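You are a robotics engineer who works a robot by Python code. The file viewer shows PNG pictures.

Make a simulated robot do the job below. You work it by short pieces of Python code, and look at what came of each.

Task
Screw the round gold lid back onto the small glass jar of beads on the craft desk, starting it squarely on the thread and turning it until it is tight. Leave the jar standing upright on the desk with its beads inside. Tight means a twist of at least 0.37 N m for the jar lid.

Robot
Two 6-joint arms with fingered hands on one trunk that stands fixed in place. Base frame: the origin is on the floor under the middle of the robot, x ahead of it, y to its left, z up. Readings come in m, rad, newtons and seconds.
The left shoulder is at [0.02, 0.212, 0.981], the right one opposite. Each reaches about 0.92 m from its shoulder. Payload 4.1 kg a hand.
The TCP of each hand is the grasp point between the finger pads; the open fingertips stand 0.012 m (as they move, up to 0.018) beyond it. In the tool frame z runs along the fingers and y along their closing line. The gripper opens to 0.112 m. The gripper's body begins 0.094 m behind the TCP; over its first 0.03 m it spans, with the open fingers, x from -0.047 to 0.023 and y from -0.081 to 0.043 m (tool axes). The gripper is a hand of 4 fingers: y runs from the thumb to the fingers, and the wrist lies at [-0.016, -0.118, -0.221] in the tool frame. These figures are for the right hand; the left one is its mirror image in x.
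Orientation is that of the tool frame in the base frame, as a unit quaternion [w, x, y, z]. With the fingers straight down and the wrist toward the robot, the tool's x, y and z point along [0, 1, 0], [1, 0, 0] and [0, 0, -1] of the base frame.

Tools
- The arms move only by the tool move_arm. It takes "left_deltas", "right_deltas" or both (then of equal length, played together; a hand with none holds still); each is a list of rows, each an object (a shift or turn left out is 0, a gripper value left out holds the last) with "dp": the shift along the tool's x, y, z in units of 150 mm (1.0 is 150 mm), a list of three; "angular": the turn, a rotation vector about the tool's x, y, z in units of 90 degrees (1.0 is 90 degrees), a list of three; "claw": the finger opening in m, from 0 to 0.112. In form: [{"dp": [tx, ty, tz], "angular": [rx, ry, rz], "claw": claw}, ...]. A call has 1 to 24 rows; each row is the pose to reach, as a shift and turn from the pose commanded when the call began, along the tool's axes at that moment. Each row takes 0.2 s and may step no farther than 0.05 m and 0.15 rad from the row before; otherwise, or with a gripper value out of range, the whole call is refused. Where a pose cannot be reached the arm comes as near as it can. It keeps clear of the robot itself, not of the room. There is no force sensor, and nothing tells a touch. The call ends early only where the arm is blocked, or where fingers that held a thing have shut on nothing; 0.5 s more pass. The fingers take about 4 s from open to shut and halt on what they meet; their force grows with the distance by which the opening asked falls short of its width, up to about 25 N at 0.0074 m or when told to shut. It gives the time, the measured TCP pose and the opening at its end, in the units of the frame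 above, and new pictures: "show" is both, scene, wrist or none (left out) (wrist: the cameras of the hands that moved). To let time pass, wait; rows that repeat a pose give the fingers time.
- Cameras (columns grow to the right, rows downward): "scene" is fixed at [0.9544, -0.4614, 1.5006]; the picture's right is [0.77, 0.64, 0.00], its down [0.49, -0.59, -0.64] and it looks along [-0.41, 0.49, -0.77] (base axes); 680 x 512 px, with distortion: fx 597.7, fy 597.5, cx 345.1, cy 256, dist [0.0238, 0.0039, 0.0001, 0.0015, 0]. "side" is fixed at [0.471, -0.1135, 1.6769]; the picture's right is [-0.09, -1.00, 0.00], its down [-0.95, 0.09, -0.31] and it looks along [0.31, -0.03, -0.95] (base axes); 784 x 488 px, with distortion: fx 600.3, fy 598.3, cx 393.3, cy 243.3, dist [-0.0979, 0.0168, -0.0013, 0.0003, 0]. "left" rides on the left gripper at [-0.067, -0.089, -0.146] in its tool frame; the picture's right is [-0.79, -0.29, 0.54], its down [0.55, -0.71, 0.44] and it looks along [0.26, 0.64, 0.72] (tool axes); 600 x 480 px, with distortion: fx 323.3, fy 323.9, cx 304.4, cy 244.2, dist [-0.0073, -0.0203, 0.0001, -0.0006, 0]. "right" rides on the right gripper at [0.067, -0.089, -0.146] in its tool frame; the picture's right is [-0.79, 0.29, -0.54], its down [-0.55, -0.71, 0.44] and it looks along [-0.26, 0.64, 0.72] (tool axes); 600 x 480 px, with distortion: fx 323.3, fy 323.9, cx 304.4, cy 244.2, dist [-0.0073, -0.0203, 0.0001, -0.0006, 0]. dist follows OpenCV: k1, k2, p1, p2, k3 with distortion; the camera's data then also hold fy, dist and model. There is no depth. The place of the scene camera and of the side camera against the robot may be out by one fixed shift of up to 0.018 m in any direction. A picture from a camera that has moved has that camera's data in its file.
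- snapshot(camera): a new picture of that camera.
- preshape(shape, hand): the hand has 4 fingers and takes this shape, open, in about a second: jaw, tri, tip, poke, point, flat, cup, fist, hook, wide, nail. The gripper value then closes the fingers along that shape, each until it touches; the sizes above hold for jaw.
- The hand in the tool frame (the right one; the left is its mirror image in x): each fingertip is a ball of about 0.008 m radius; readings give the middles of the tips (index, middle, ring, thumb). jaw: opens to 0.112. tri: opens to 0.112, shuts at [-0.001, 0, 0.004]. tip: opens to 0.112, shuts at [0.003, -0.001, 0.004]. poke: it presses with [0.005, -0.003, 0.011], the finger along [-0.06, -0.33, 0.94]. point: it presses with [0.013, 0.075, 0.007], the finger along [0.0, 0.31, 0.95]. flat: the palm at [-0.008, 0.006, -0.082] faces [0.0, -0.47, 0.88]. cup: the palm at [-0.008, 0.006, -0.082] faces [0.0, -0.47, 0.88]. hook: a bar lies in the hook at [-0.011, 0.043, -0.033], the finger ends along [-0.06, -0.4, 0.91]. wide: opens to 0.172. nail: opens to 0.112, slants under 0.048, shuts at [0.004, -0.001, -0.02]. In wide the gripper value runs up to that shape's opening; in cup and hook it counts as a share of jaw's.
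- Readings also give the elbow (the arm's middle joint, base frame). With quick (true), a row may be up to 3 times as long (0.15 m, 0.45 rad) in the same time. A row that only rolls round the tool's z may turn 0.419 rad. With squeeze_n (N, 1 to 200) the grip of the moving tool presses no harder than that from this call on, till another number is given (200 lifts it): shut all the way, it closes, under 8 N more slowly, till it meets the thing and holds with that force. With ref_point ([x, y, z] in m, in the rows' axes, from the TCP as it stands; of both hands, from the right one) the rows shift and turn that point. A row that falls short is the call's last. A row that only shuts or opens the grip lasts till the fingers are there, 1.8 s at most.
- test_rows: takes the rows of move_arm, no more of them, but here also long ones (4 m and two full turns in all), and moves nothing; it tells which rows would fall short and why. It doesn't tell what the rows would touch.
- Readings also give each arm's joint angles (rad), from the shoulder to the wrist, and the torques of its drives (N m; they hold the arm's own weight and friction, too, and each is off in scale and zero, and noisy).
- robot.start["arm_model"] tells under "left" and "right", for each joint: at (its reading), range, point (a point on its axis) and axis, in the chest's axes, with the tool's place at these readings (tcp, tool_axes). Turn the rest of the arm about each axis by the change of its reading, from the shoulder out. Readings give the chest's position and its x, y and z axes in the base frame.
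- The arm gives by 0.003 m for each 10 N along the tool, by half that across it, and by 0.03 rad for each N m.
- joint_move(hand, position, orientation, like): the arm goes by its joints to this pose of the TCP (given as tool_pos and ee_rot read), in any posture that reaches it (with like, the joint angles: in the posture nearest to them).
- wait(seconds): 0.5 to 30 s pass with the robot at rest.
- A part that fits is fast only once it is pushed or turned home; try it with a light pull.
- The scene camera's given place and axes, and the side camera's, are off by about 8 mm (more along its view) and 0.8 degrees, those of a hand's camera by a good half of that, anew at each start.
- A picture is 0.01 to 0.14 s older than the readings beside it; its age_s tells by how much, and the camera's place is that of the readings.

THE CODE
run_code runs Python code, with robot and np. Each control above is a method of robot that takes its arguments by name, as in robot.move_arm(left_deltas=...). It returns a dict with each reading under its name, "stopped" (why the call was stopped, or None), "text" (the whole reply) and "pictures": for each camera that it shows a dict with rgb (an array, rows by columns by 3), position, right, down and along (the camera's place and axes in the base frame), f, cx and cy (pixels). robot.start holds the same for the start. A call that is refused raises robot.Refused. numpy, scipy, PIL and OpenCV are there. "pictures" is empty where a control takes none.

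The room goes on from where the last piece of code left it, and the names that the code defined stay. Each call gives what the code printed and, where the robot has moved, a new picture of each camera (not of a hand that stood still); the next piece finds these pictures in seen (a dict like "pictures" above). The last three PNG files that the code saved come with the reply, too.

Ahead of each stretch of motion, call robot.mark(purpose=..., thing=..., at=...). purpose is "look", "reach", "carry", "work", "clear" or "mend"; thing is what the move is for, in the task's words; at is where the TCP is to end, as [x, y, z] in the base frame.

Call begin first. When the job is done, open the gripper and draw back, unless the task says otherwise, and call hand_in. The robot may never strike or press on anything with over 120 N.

Request:
begin()

```text
The code runs in /workdir/runs/start0.
clock: 0.0
left_tool_pos: [0.5168, 0.1065, 1.0425]
left_ee_rot: [0.0, 0.78, 0.626, 0.0]
left_gripper_width: 0.1117
left_shape: jaw
left_fingertips: [[-0.0114, 0.063, 0.0042], [0.0115, 0.0639, 0.0039], [0.0343, 0.0634, 0.0006], [0.0003, -0.0645, 0.0019]]
left_joint angles: [-0.492, 0.283, 0.0, 1.936, -0.845, 0.581, 0.803]
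left_joint torques: [-3.74, -8.81, -0.64, -11.01, -1.59, -0.96, 0.16]
left_elbow: [0.1411, 0.2728, 1.3283]
right_tool_pos: [0.5555, -0.3414, 1.0877]
right_ee_rot: [0.0, 0.78, 0.625, 0.001]
right_gripper_width: 0.1117
right_shape: jaw
right_fingertips: [[0.0114, 0.0626, 0.0035], [-0.0116, 0.064, 0.0038], [-0.0331, 0.0638, -0.0002], [-0.0009, -0.0642, 0.0018]]
right_joint angles: [-0.115, 0.236, 0.0, 1.62, -0.719, 0.775, 0.609]
right_joint torques: [-4.73, -11.79, 0.34, -6.26, -1.24, -0.66, 0.01]
right_elbow: [0.1413, -0.3212, 1.316]
chest position: [-0.0005, 0.0005, 0.9807]
chest axes: [[1.0, 0.0, 0.0], [0.0, 1.0, 0.0], [0.0, 0.0, 1.0]]
at 0 s; pictures: scene, right, left, side
```

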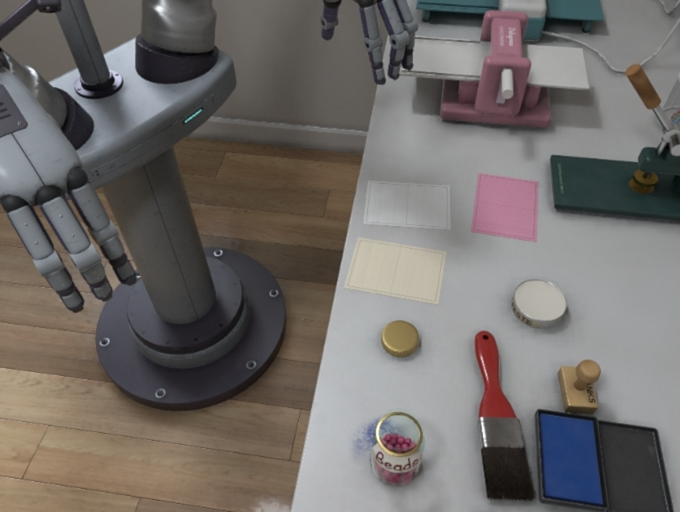

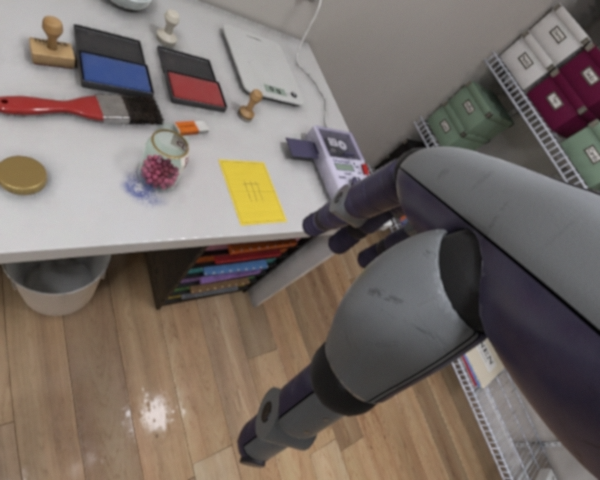

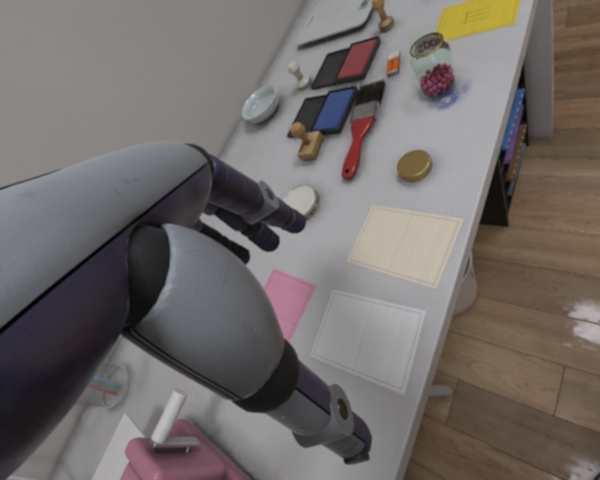

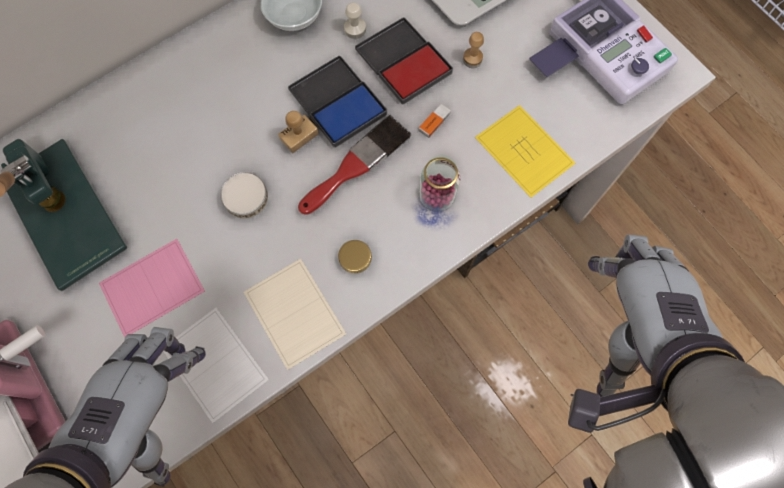

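```python
import numpy as np, cv2, json
from PIL import Image
S=robot.start
print(S.keys())
for k,v in S['pictures'].items():
    print(k,{a:(b if a!='rgb' else b.shape) for a,b in v.items()})
print(json.dumps(S['arm_model'],default=lambda x:np.array(x).tolist()))
def crop(p,box,s,name):
    im=Image.fromarray(np.asarray(p['rgb']).astype(np.uint8)).crop(box)
    im=im.resize((im.width*s,im.height*s),Image.BICUBIC); im.save(name)
crop(S['pictures']['scene'],(340,300,460,500),6,'a.png')
crop(S['pictures']['side'],(320,140,480,290),7,'b.png')
crop(S['pictures']['right'],(0,110,210,220),6,'c.png')
```

```text
dict_keys(['stopped', 'text', 'clock', 'left_tool_pos', 'left_ee_rot', 'left_gripper_width', 'left_shape', 'left_fingertips', 'left_joint angles', 'left_joint torques', 'left_elbow', 'right_tool_pos', 'right_ee_rot', 'right_gripper_width', 'right_shape', 'right_fingertips', 'right_joint angles', 'right_joint torques', 'right_elbow', 'chest position', 'chest axes', 'pictures', 'arm_model'])
scene {'position': array([ 0.9544, -0.4614,  1.5006]), 'right': array([0.7708, 0.637 , 0.    ]), 'down': array([ 0.4912, -0.5943, -0.6368]), 'along': array([-0.4057,  0.4909, -0.771 ]), 'f': 597.7, 'cx': 345.1, 'cy': 256.0, 'fy': 597.5, 'dist': array([0.0238, 0.0039, 0.0001, 0.0015, 0.    ]), 'model': 'radial', 'age_s': 0.033, 'rgb': (512, 680, 3)}
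right {'position': array([ 0.4831, -0.2559,  1.2337]), 'right': array([ 0.1095, -0.8354,  0.5386]), 'down': array([-0.8131, -0.3869, -0.4349]), 'along': array([ 0.5717, -0.3904, -0.7217]), 'f': 323.3, 'cx': 304.4, 'cy': 244.2, 'fy': 323.9, 'dist': array([-0.0073, -0.0203,  0.0001, -0.0006,  0.    ]), 'model': 'radial', 'age_s': 0.05, 'rgb': (480, 600, 3)}
left {'position': array([0.4136, 0.0594, 1.1893]), 'right': array([-0.4514, -0.7115, -0.5386]), 'down': array([-0.5747,  0.6935, -0.4346]), 'along': array([ 0.6827,  0.1133, -0.7219]), 'f': 323.3, 'cx': 304.4, 'cy': 244.2, 'fy': 323.9, 'dist': array([-0.0073, -0.0203,  0.0001, -0.0006,  0.    ]), 'model': 'radial', 'age_s': 0.042, 'rgb': (480, 600, 3)}
side {'position': array([ 0.471 , -0.1135,  1.6769]), 'right': array([-0.0945, -0.9955,  0.    ]), 'down': array([-0.9452,  0.0897, -0.3138]), 'along': array([ 0.3124, -0.0297, -0.9495]), 'f': 600.3, 'cx': 393.3, 'cy': 243.3, 'fy': 598.3, 'dist': array([-0.0979,  0.0168, -0.0013,  0.0003,  0.    ]), 'model': 'radial', 'age_s': 0.03, 'rgb': (488, 784, 3)}
{"left": {"at": [-0.49201, 0.28222, 0.0, 1.93609, -0.84491, 0.58189, 0.80303], "range": [[-2.25147, 2.25147], [-1.46608, 2.05949], [0.0, 0.0], [0.03491, 2.56563], [-2.86234, 2.86234], [-2.00713, 2.00713], [-3.00197, 3.00197]], "point": [[0.02, 0.1566, -0.1514], [0.02, 0.2119, 0.0], [0.0474, 0.2349, 0.1058], [0.1421, 0.2695, 0.3488], [0.2246, 0.2194, 0.3402], [0.4033, 0.1469, 0.2838], [0.4445, 0.1378, 0.2279]], "axis": [[0.0, 0.3429, 0.9394], [0.4724, 0.8279, -0.3022], [0.0, 0.0, 0.0], [0.4724, 0.8279, -0.3022], [-0.703, 0.5608, 0.4374], [0.7112, 0.554, 0.4328], [-0.5875, 0.1303, 0.7987]], "slides": [false, false, false, false, false, false, false], "tcp": [0.5151, 0.1052, 0.0624], "tool_axes": [[0.2163, 0.9763, -0.0002],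 [0.9763, -0.2163, -0.0001], [-0.0001, -0.0001, -1.0]]}, "right": {"at": [-0.11449, 0.23562, 0.0, 1.61932, -0.71873, 0.7744, 0.60947], "range": [[-2.25147, 2.25147], [-1.46608, 2.05949], [0.0, 0.0], [0.03491, 2.56563], [-2.86234, 2.86234], [-2.00713, 2.00713], [-3.00197, 3.00197]], "point": [[0.02, -0.1566, -0.1514], [0.02, -0.2119, 0.0], [0.0459, -0.2464, 0.103], [0.1414, -0.32, 0.3368], [0.2372, -0.313, 0.3497], [0.4362, -0.3312, 0.3281], [0.4773, -0.3403, 0.2722]], "axis": [[0.0, 0.3429, -0.9394], [-0.1142, 0.9332, 0.3407], [0.0, 0.0, 0.0], [-0.1142, 0.9332, 0.3407], [0.9536, 0.1991, -0.2258], [-0.2693, 0.8993, -0.3445], [0.5876, -0.13, -0.7986]], "slides": [false, false, false, false, false, false, false], "tcp": [0.5551, -0.3407, 0.1068], "tool_axes": [[0.2159, 0.9764, 0.0], [0.9764, -0.2159, 0.0], [0.0, 0.0, -1.0]]}}
at 0 s; pictures: a.png, b.png, c.png
```

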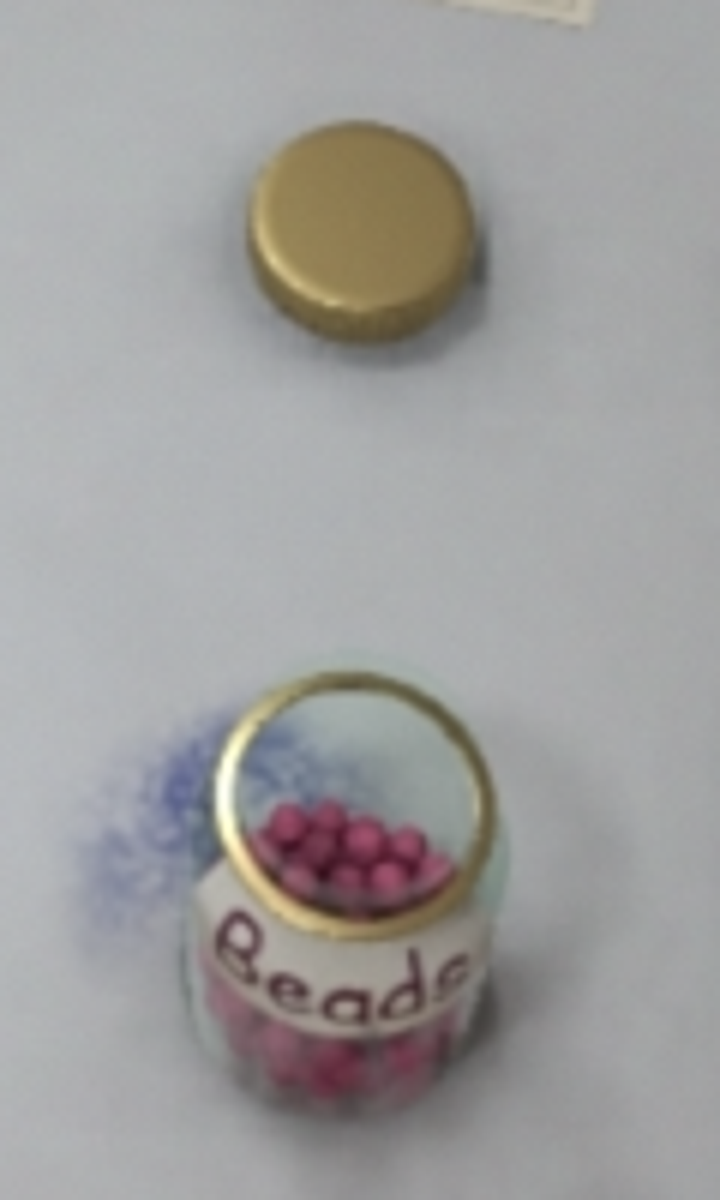

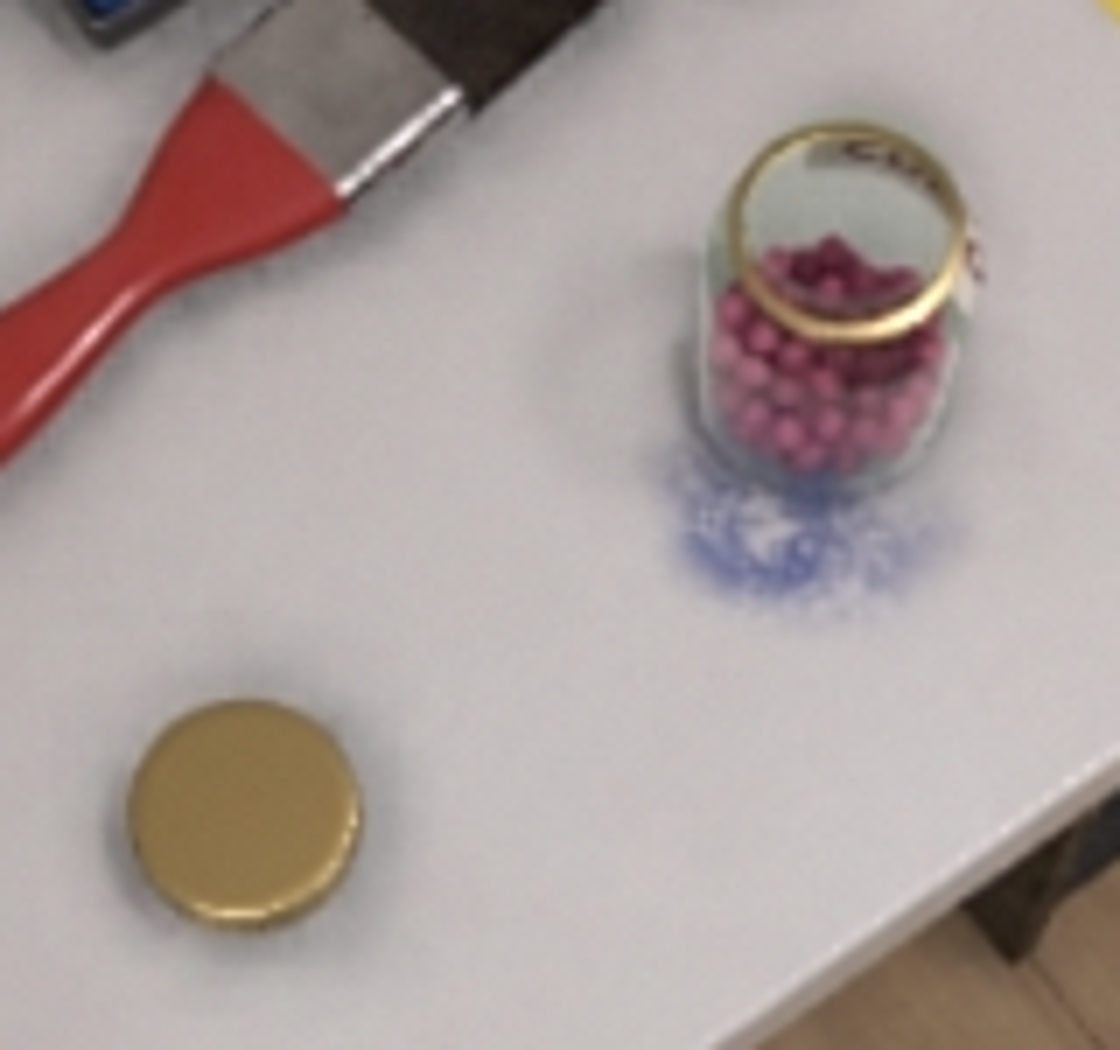

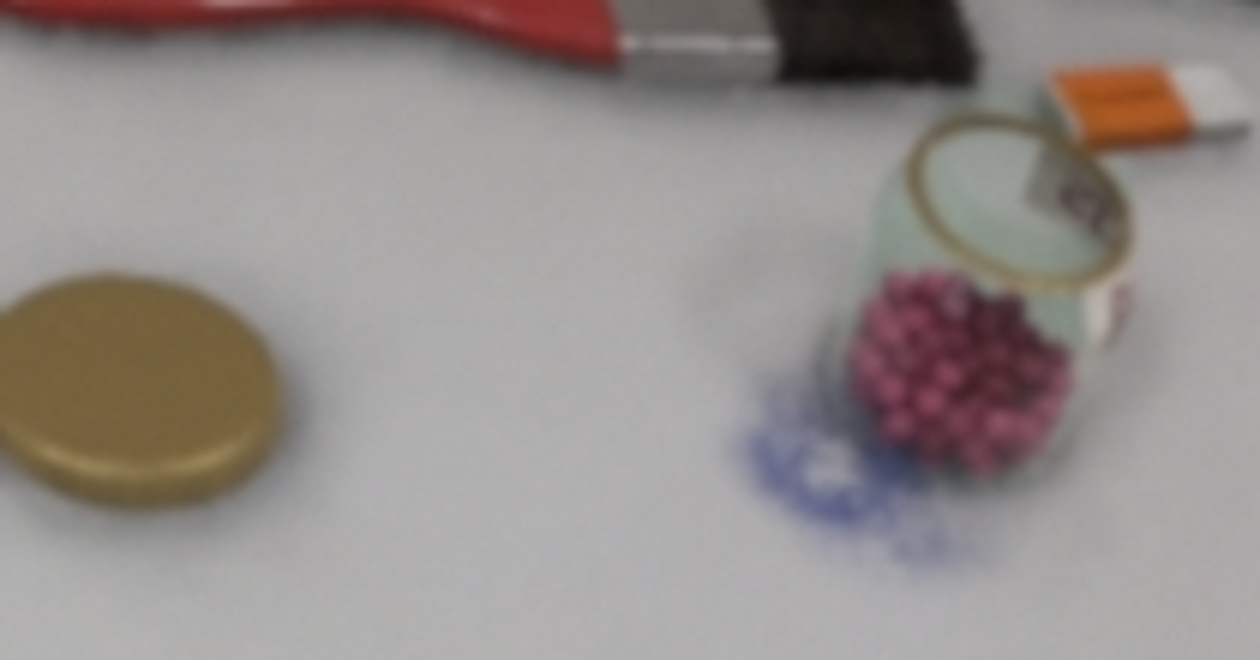

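```python
from scipy.spatial.transform import Rotation as Ro
from scipy.optimize import least_squares
P0=S['pictures']
def Kof(p): return np.array([[p['f'],0,p['cx']],[0,p['fy'],p['cy']],[0,0,1.]])
def Rof(p): return np.array([p['right'],p['down'],p['along']]).T
def proj(p,X):
    X=np.atleast_2d(np.array(X,float)); Xc=(X-p['position'])@Rof(p)
    uv,_=cv2.projectPoints(Xc,np.zeros(3),np.zeros(3),Kof(p),np.array(p['dist'],float))
    return uv.reshape(-1,2)
def ray(p,uv):
    n=cv2.undistortPoints(np.array(uv,float).reshape(1,1,2),Kof(p),np.array(p['dist'],float)).ravel()
    d=Rof(p)@np.array([n[0],n[1],1]); return d/np.linalg.norm(d)
def tri(obs):
    A=np.zeros((3,3));b=np.zeros(3)
    for p,uv in obs:
        d=ray(p,uv);M=np.eye(3)-np.outer(d,d);A+=M;b+=M@p['position']
    X=np.linalg.solve(A,b)
    return X,[np.round(proj(p,X)[0]-uv,1) for p,uv in obs]
def onz(p,uv,z):
    d=ray(p,uv);return p['position']+d*(z-p['position'][2])/d[2]
np.set_printoptions(precision=4,suppress=True,linewidth=160)
print('lid',tri([(P0['scene'],(340+362/6-.5,300+218/6-.5)),(P0['side'],(320+245/7-.5,140+810/7-.5)),(P0['right'],(122/6-.5,110+378/6-.5)),(P0['left'],(414,163))]))
print('rim',tri([(P0['scene'],(340+356/6-.5,300+805/6-.5)),(P0['side'],(320+850/7-.5,140+232/7-.5)),(P0['right'],(1020/6-.5,110+202/6-.5)),(P0['left'],(427,44))]))
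crop(P0['scene'],(330,160,560,320),5,'a.png')
crop(P0['side'],(90,225,360,435),5,'b.png')
crop(P0['left'],(250,190,480,410),5,'c.png')
```

```text
lid (array([ 0.7378, -0.0831,  0.8094]), [array([0.2, 0.9]), array([2. , 3.1]), array([ 0. , -2.1]), array([-2.2,  0.3])])
rim (array([ 0.8308, -0.2204,  0.8762]), [array([0. , 0.9]), array([2. , 3.5]), array([ 0.9, -1.7]), array([-2.8,  1. ])])
at 0 s; pictures: a.png, b.png, c.png
```

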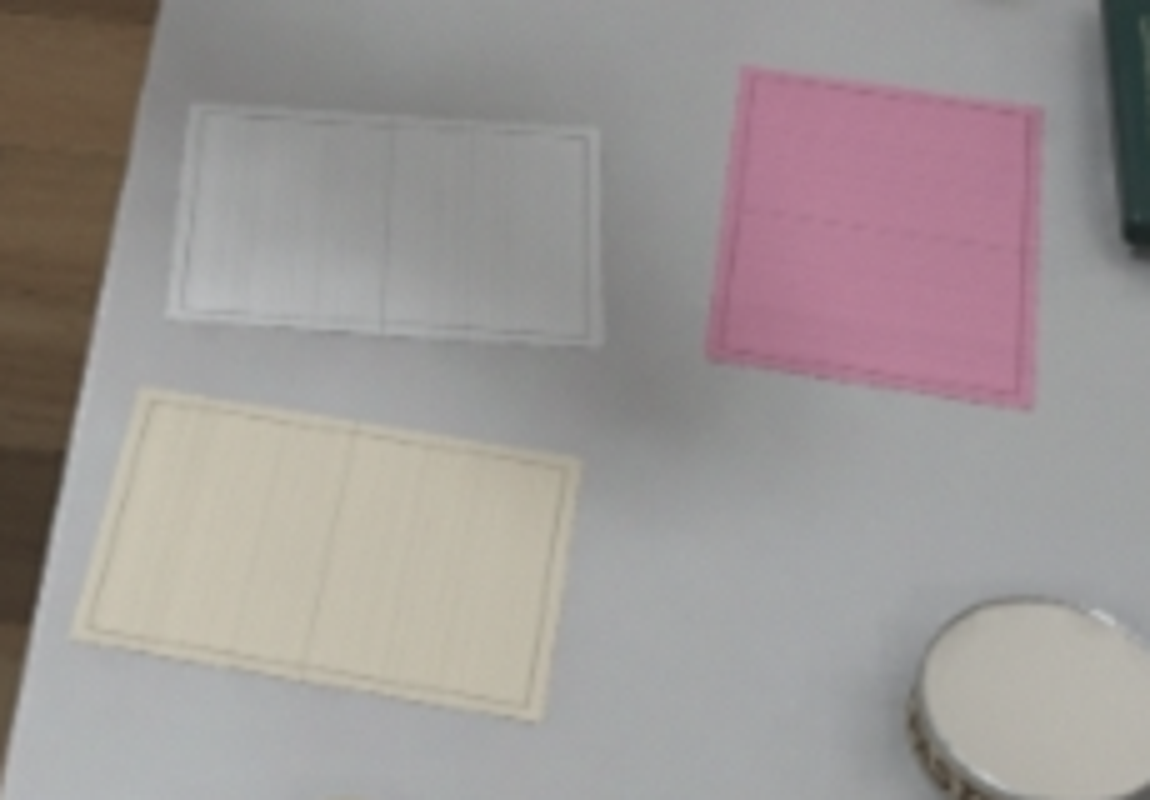

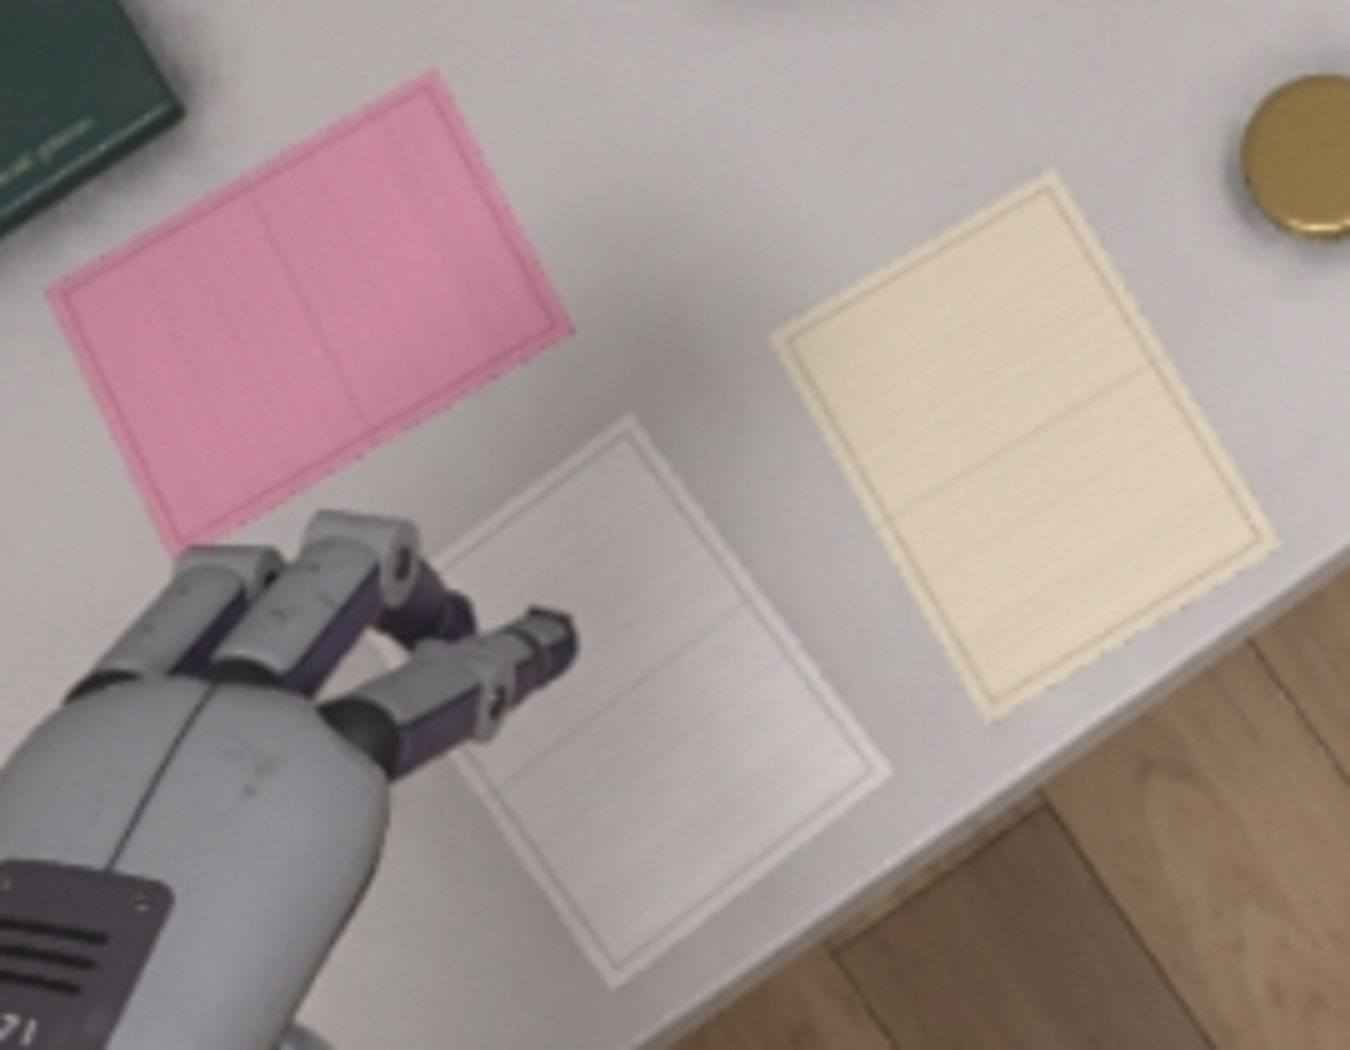

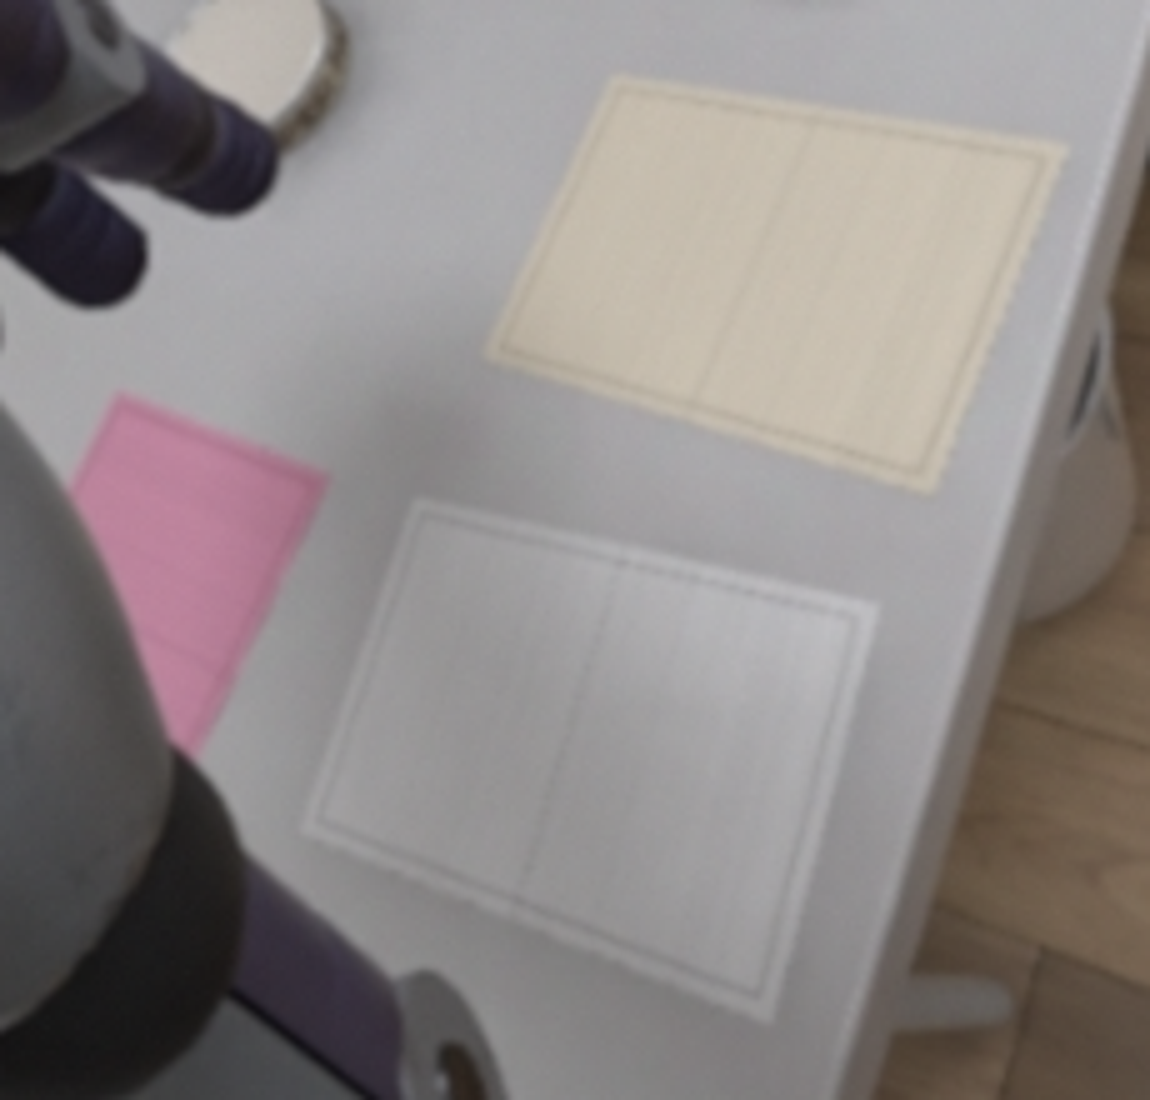

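```python
crop(P0['side'],(280,10,600,210),5,'a.png')
crop(P0['right'],(0,10,320,240),5,'b.png')
crop(P0['left'],(280,0,540,200),6,'c.png')
```

```text
at 0 s; pictures: a.png, b.png, c.png
```

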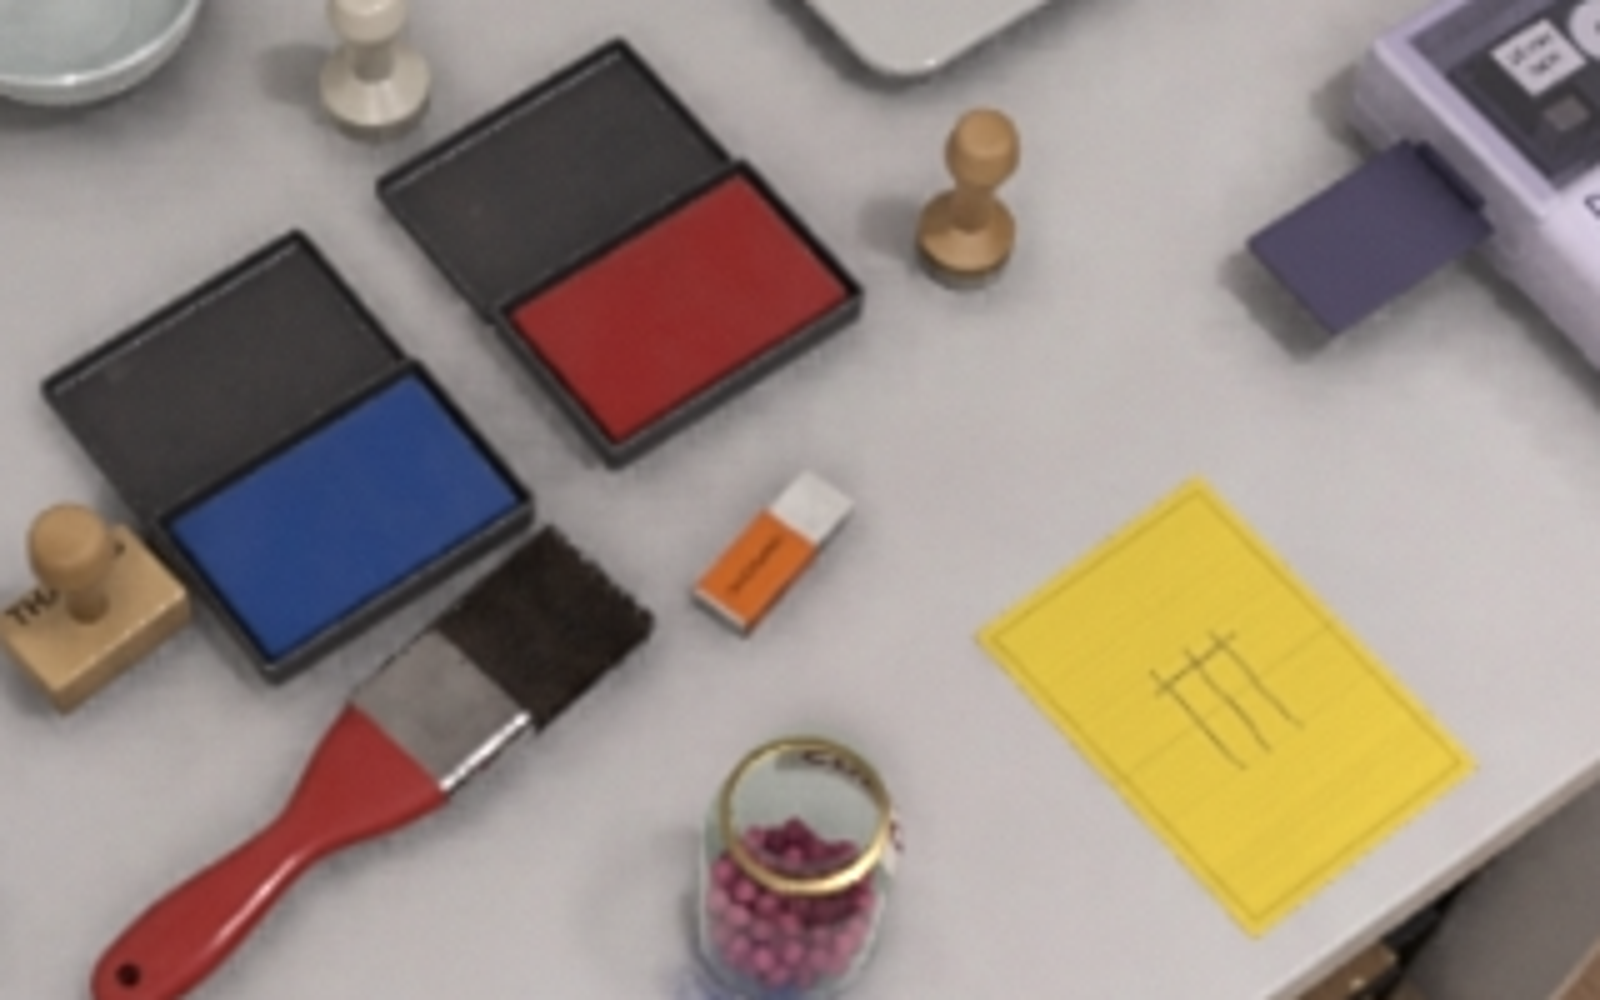

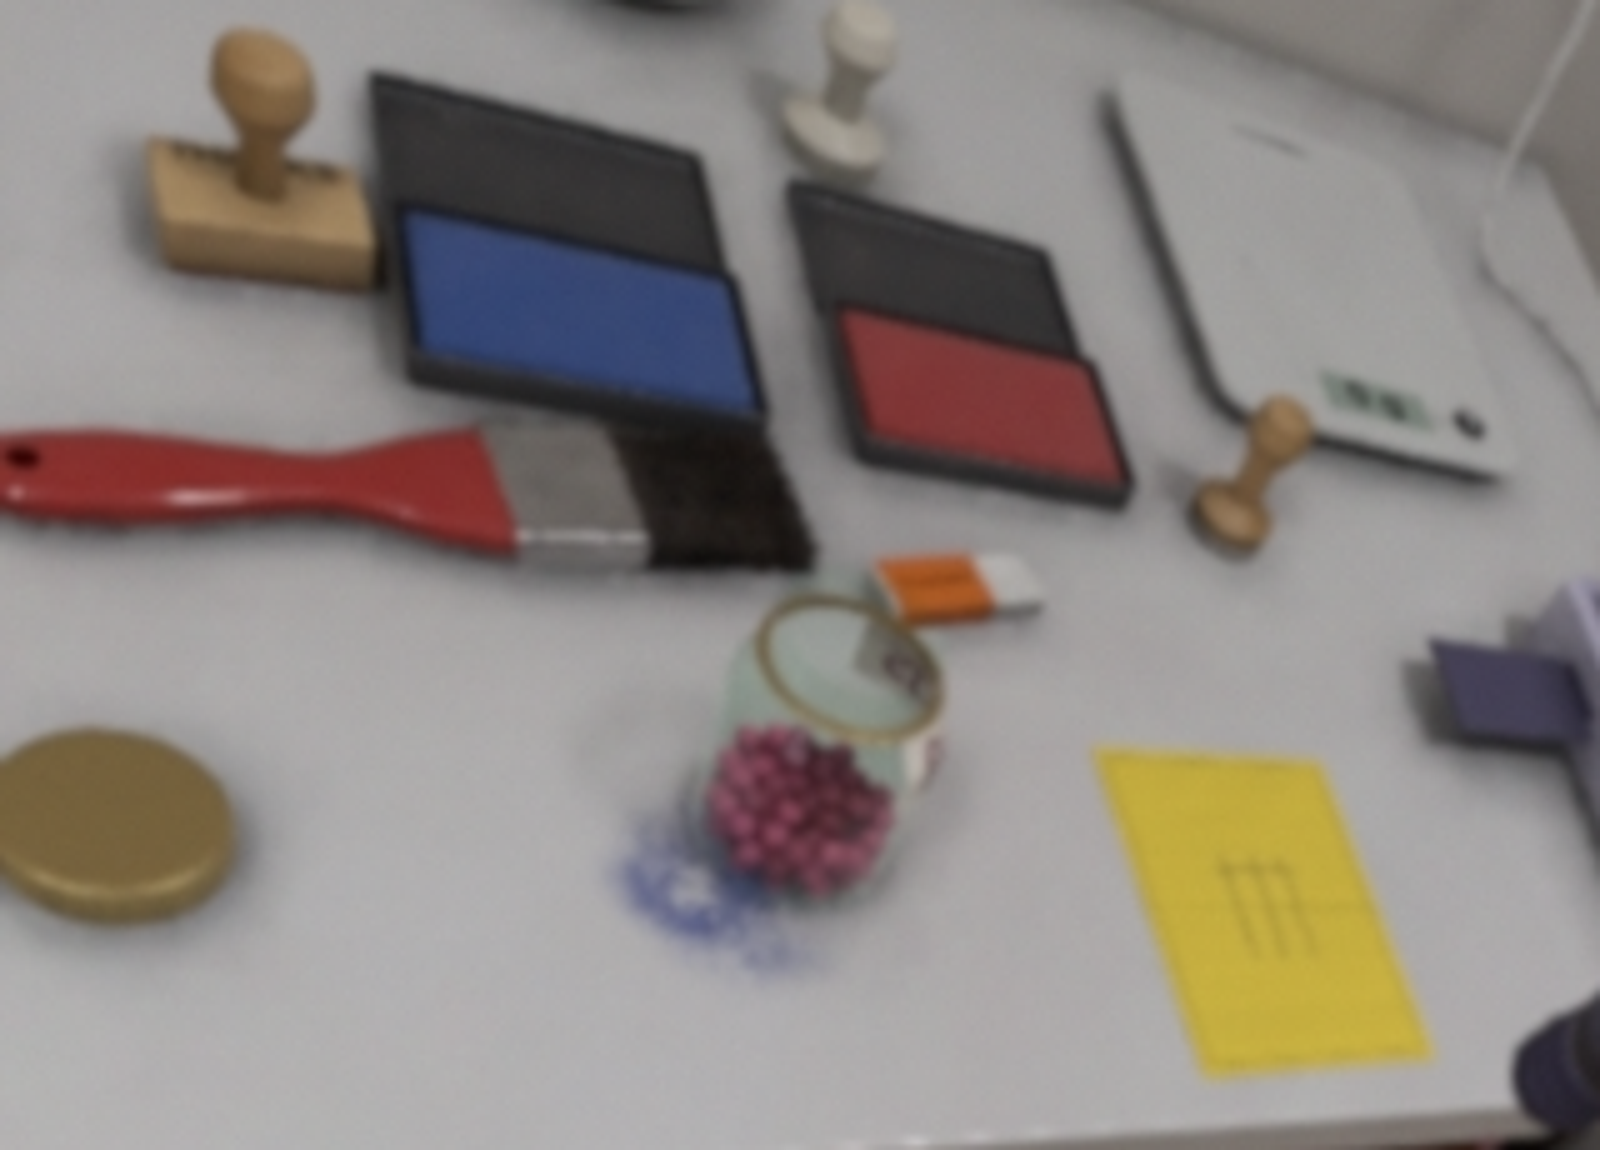

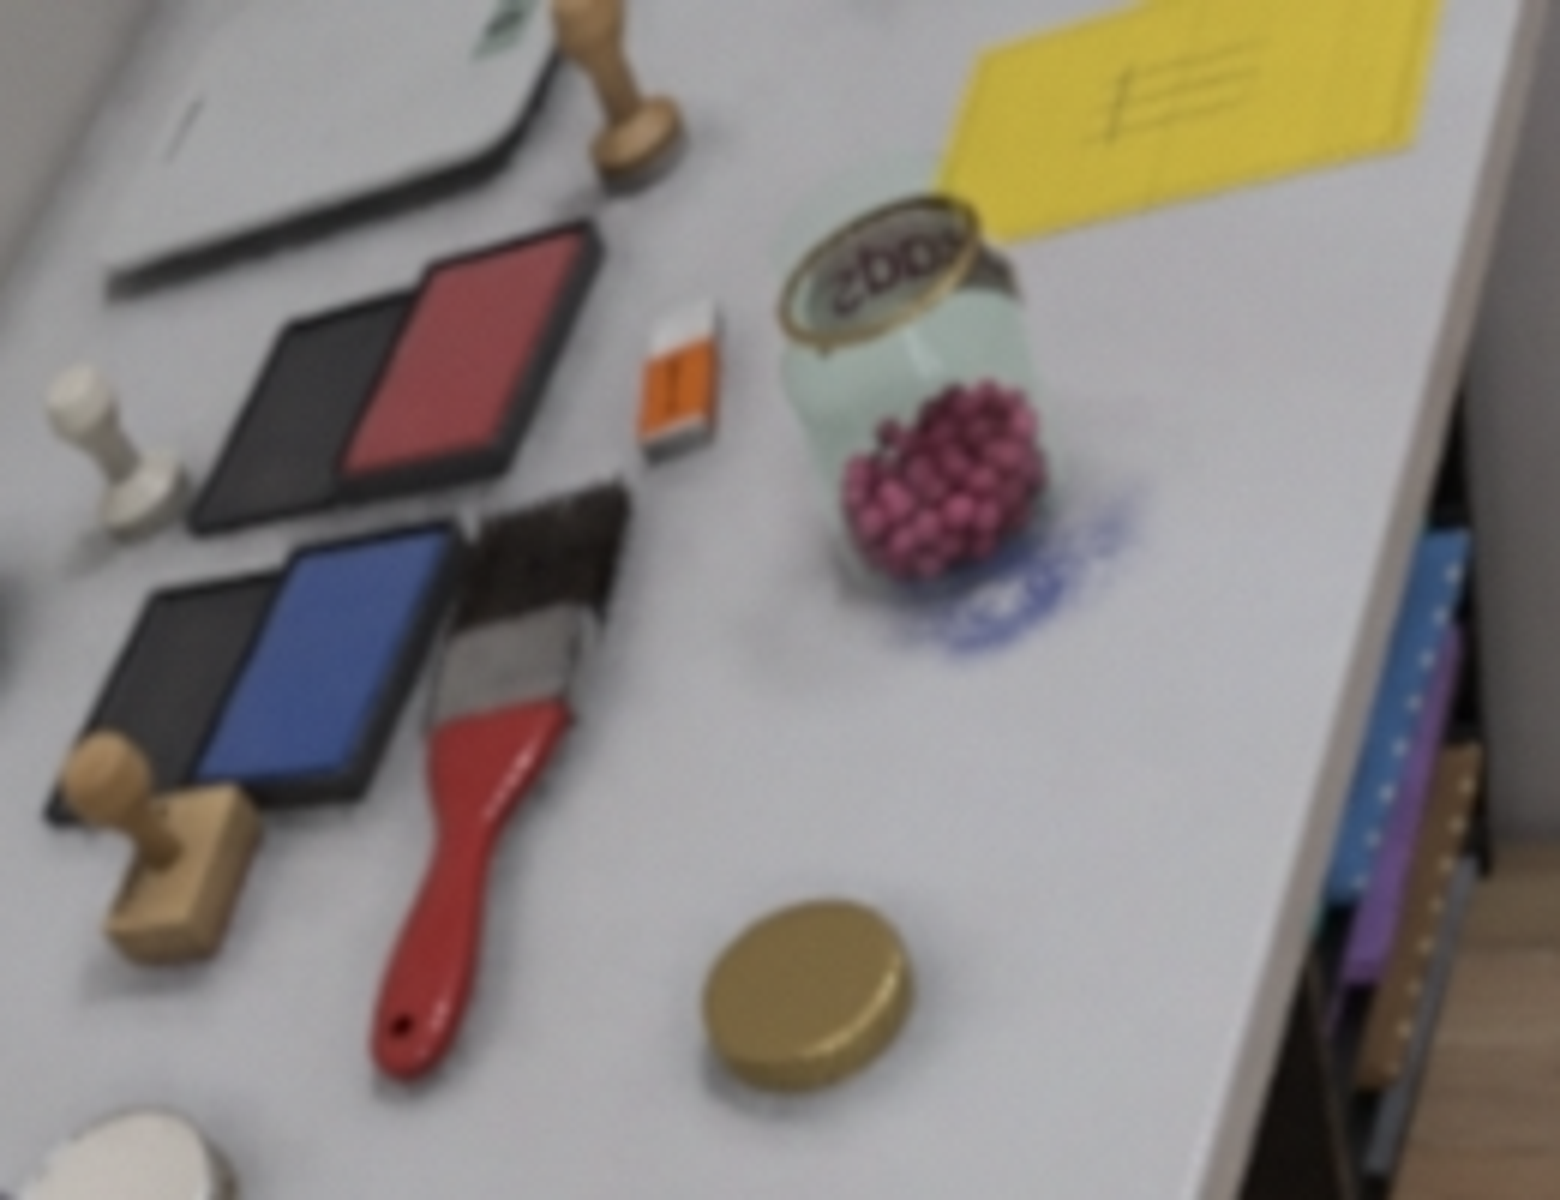

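```python
crop(P0['scene'],(460,310,680,512),6,'a.png')
crop(P0['scene'],(0,150,180,330),6,'b.png')
crop(P0['side'],(560,215,740,440),5,'c.png')
```

```text
at 0 s; pictures: a.png, b.png, c.png
```

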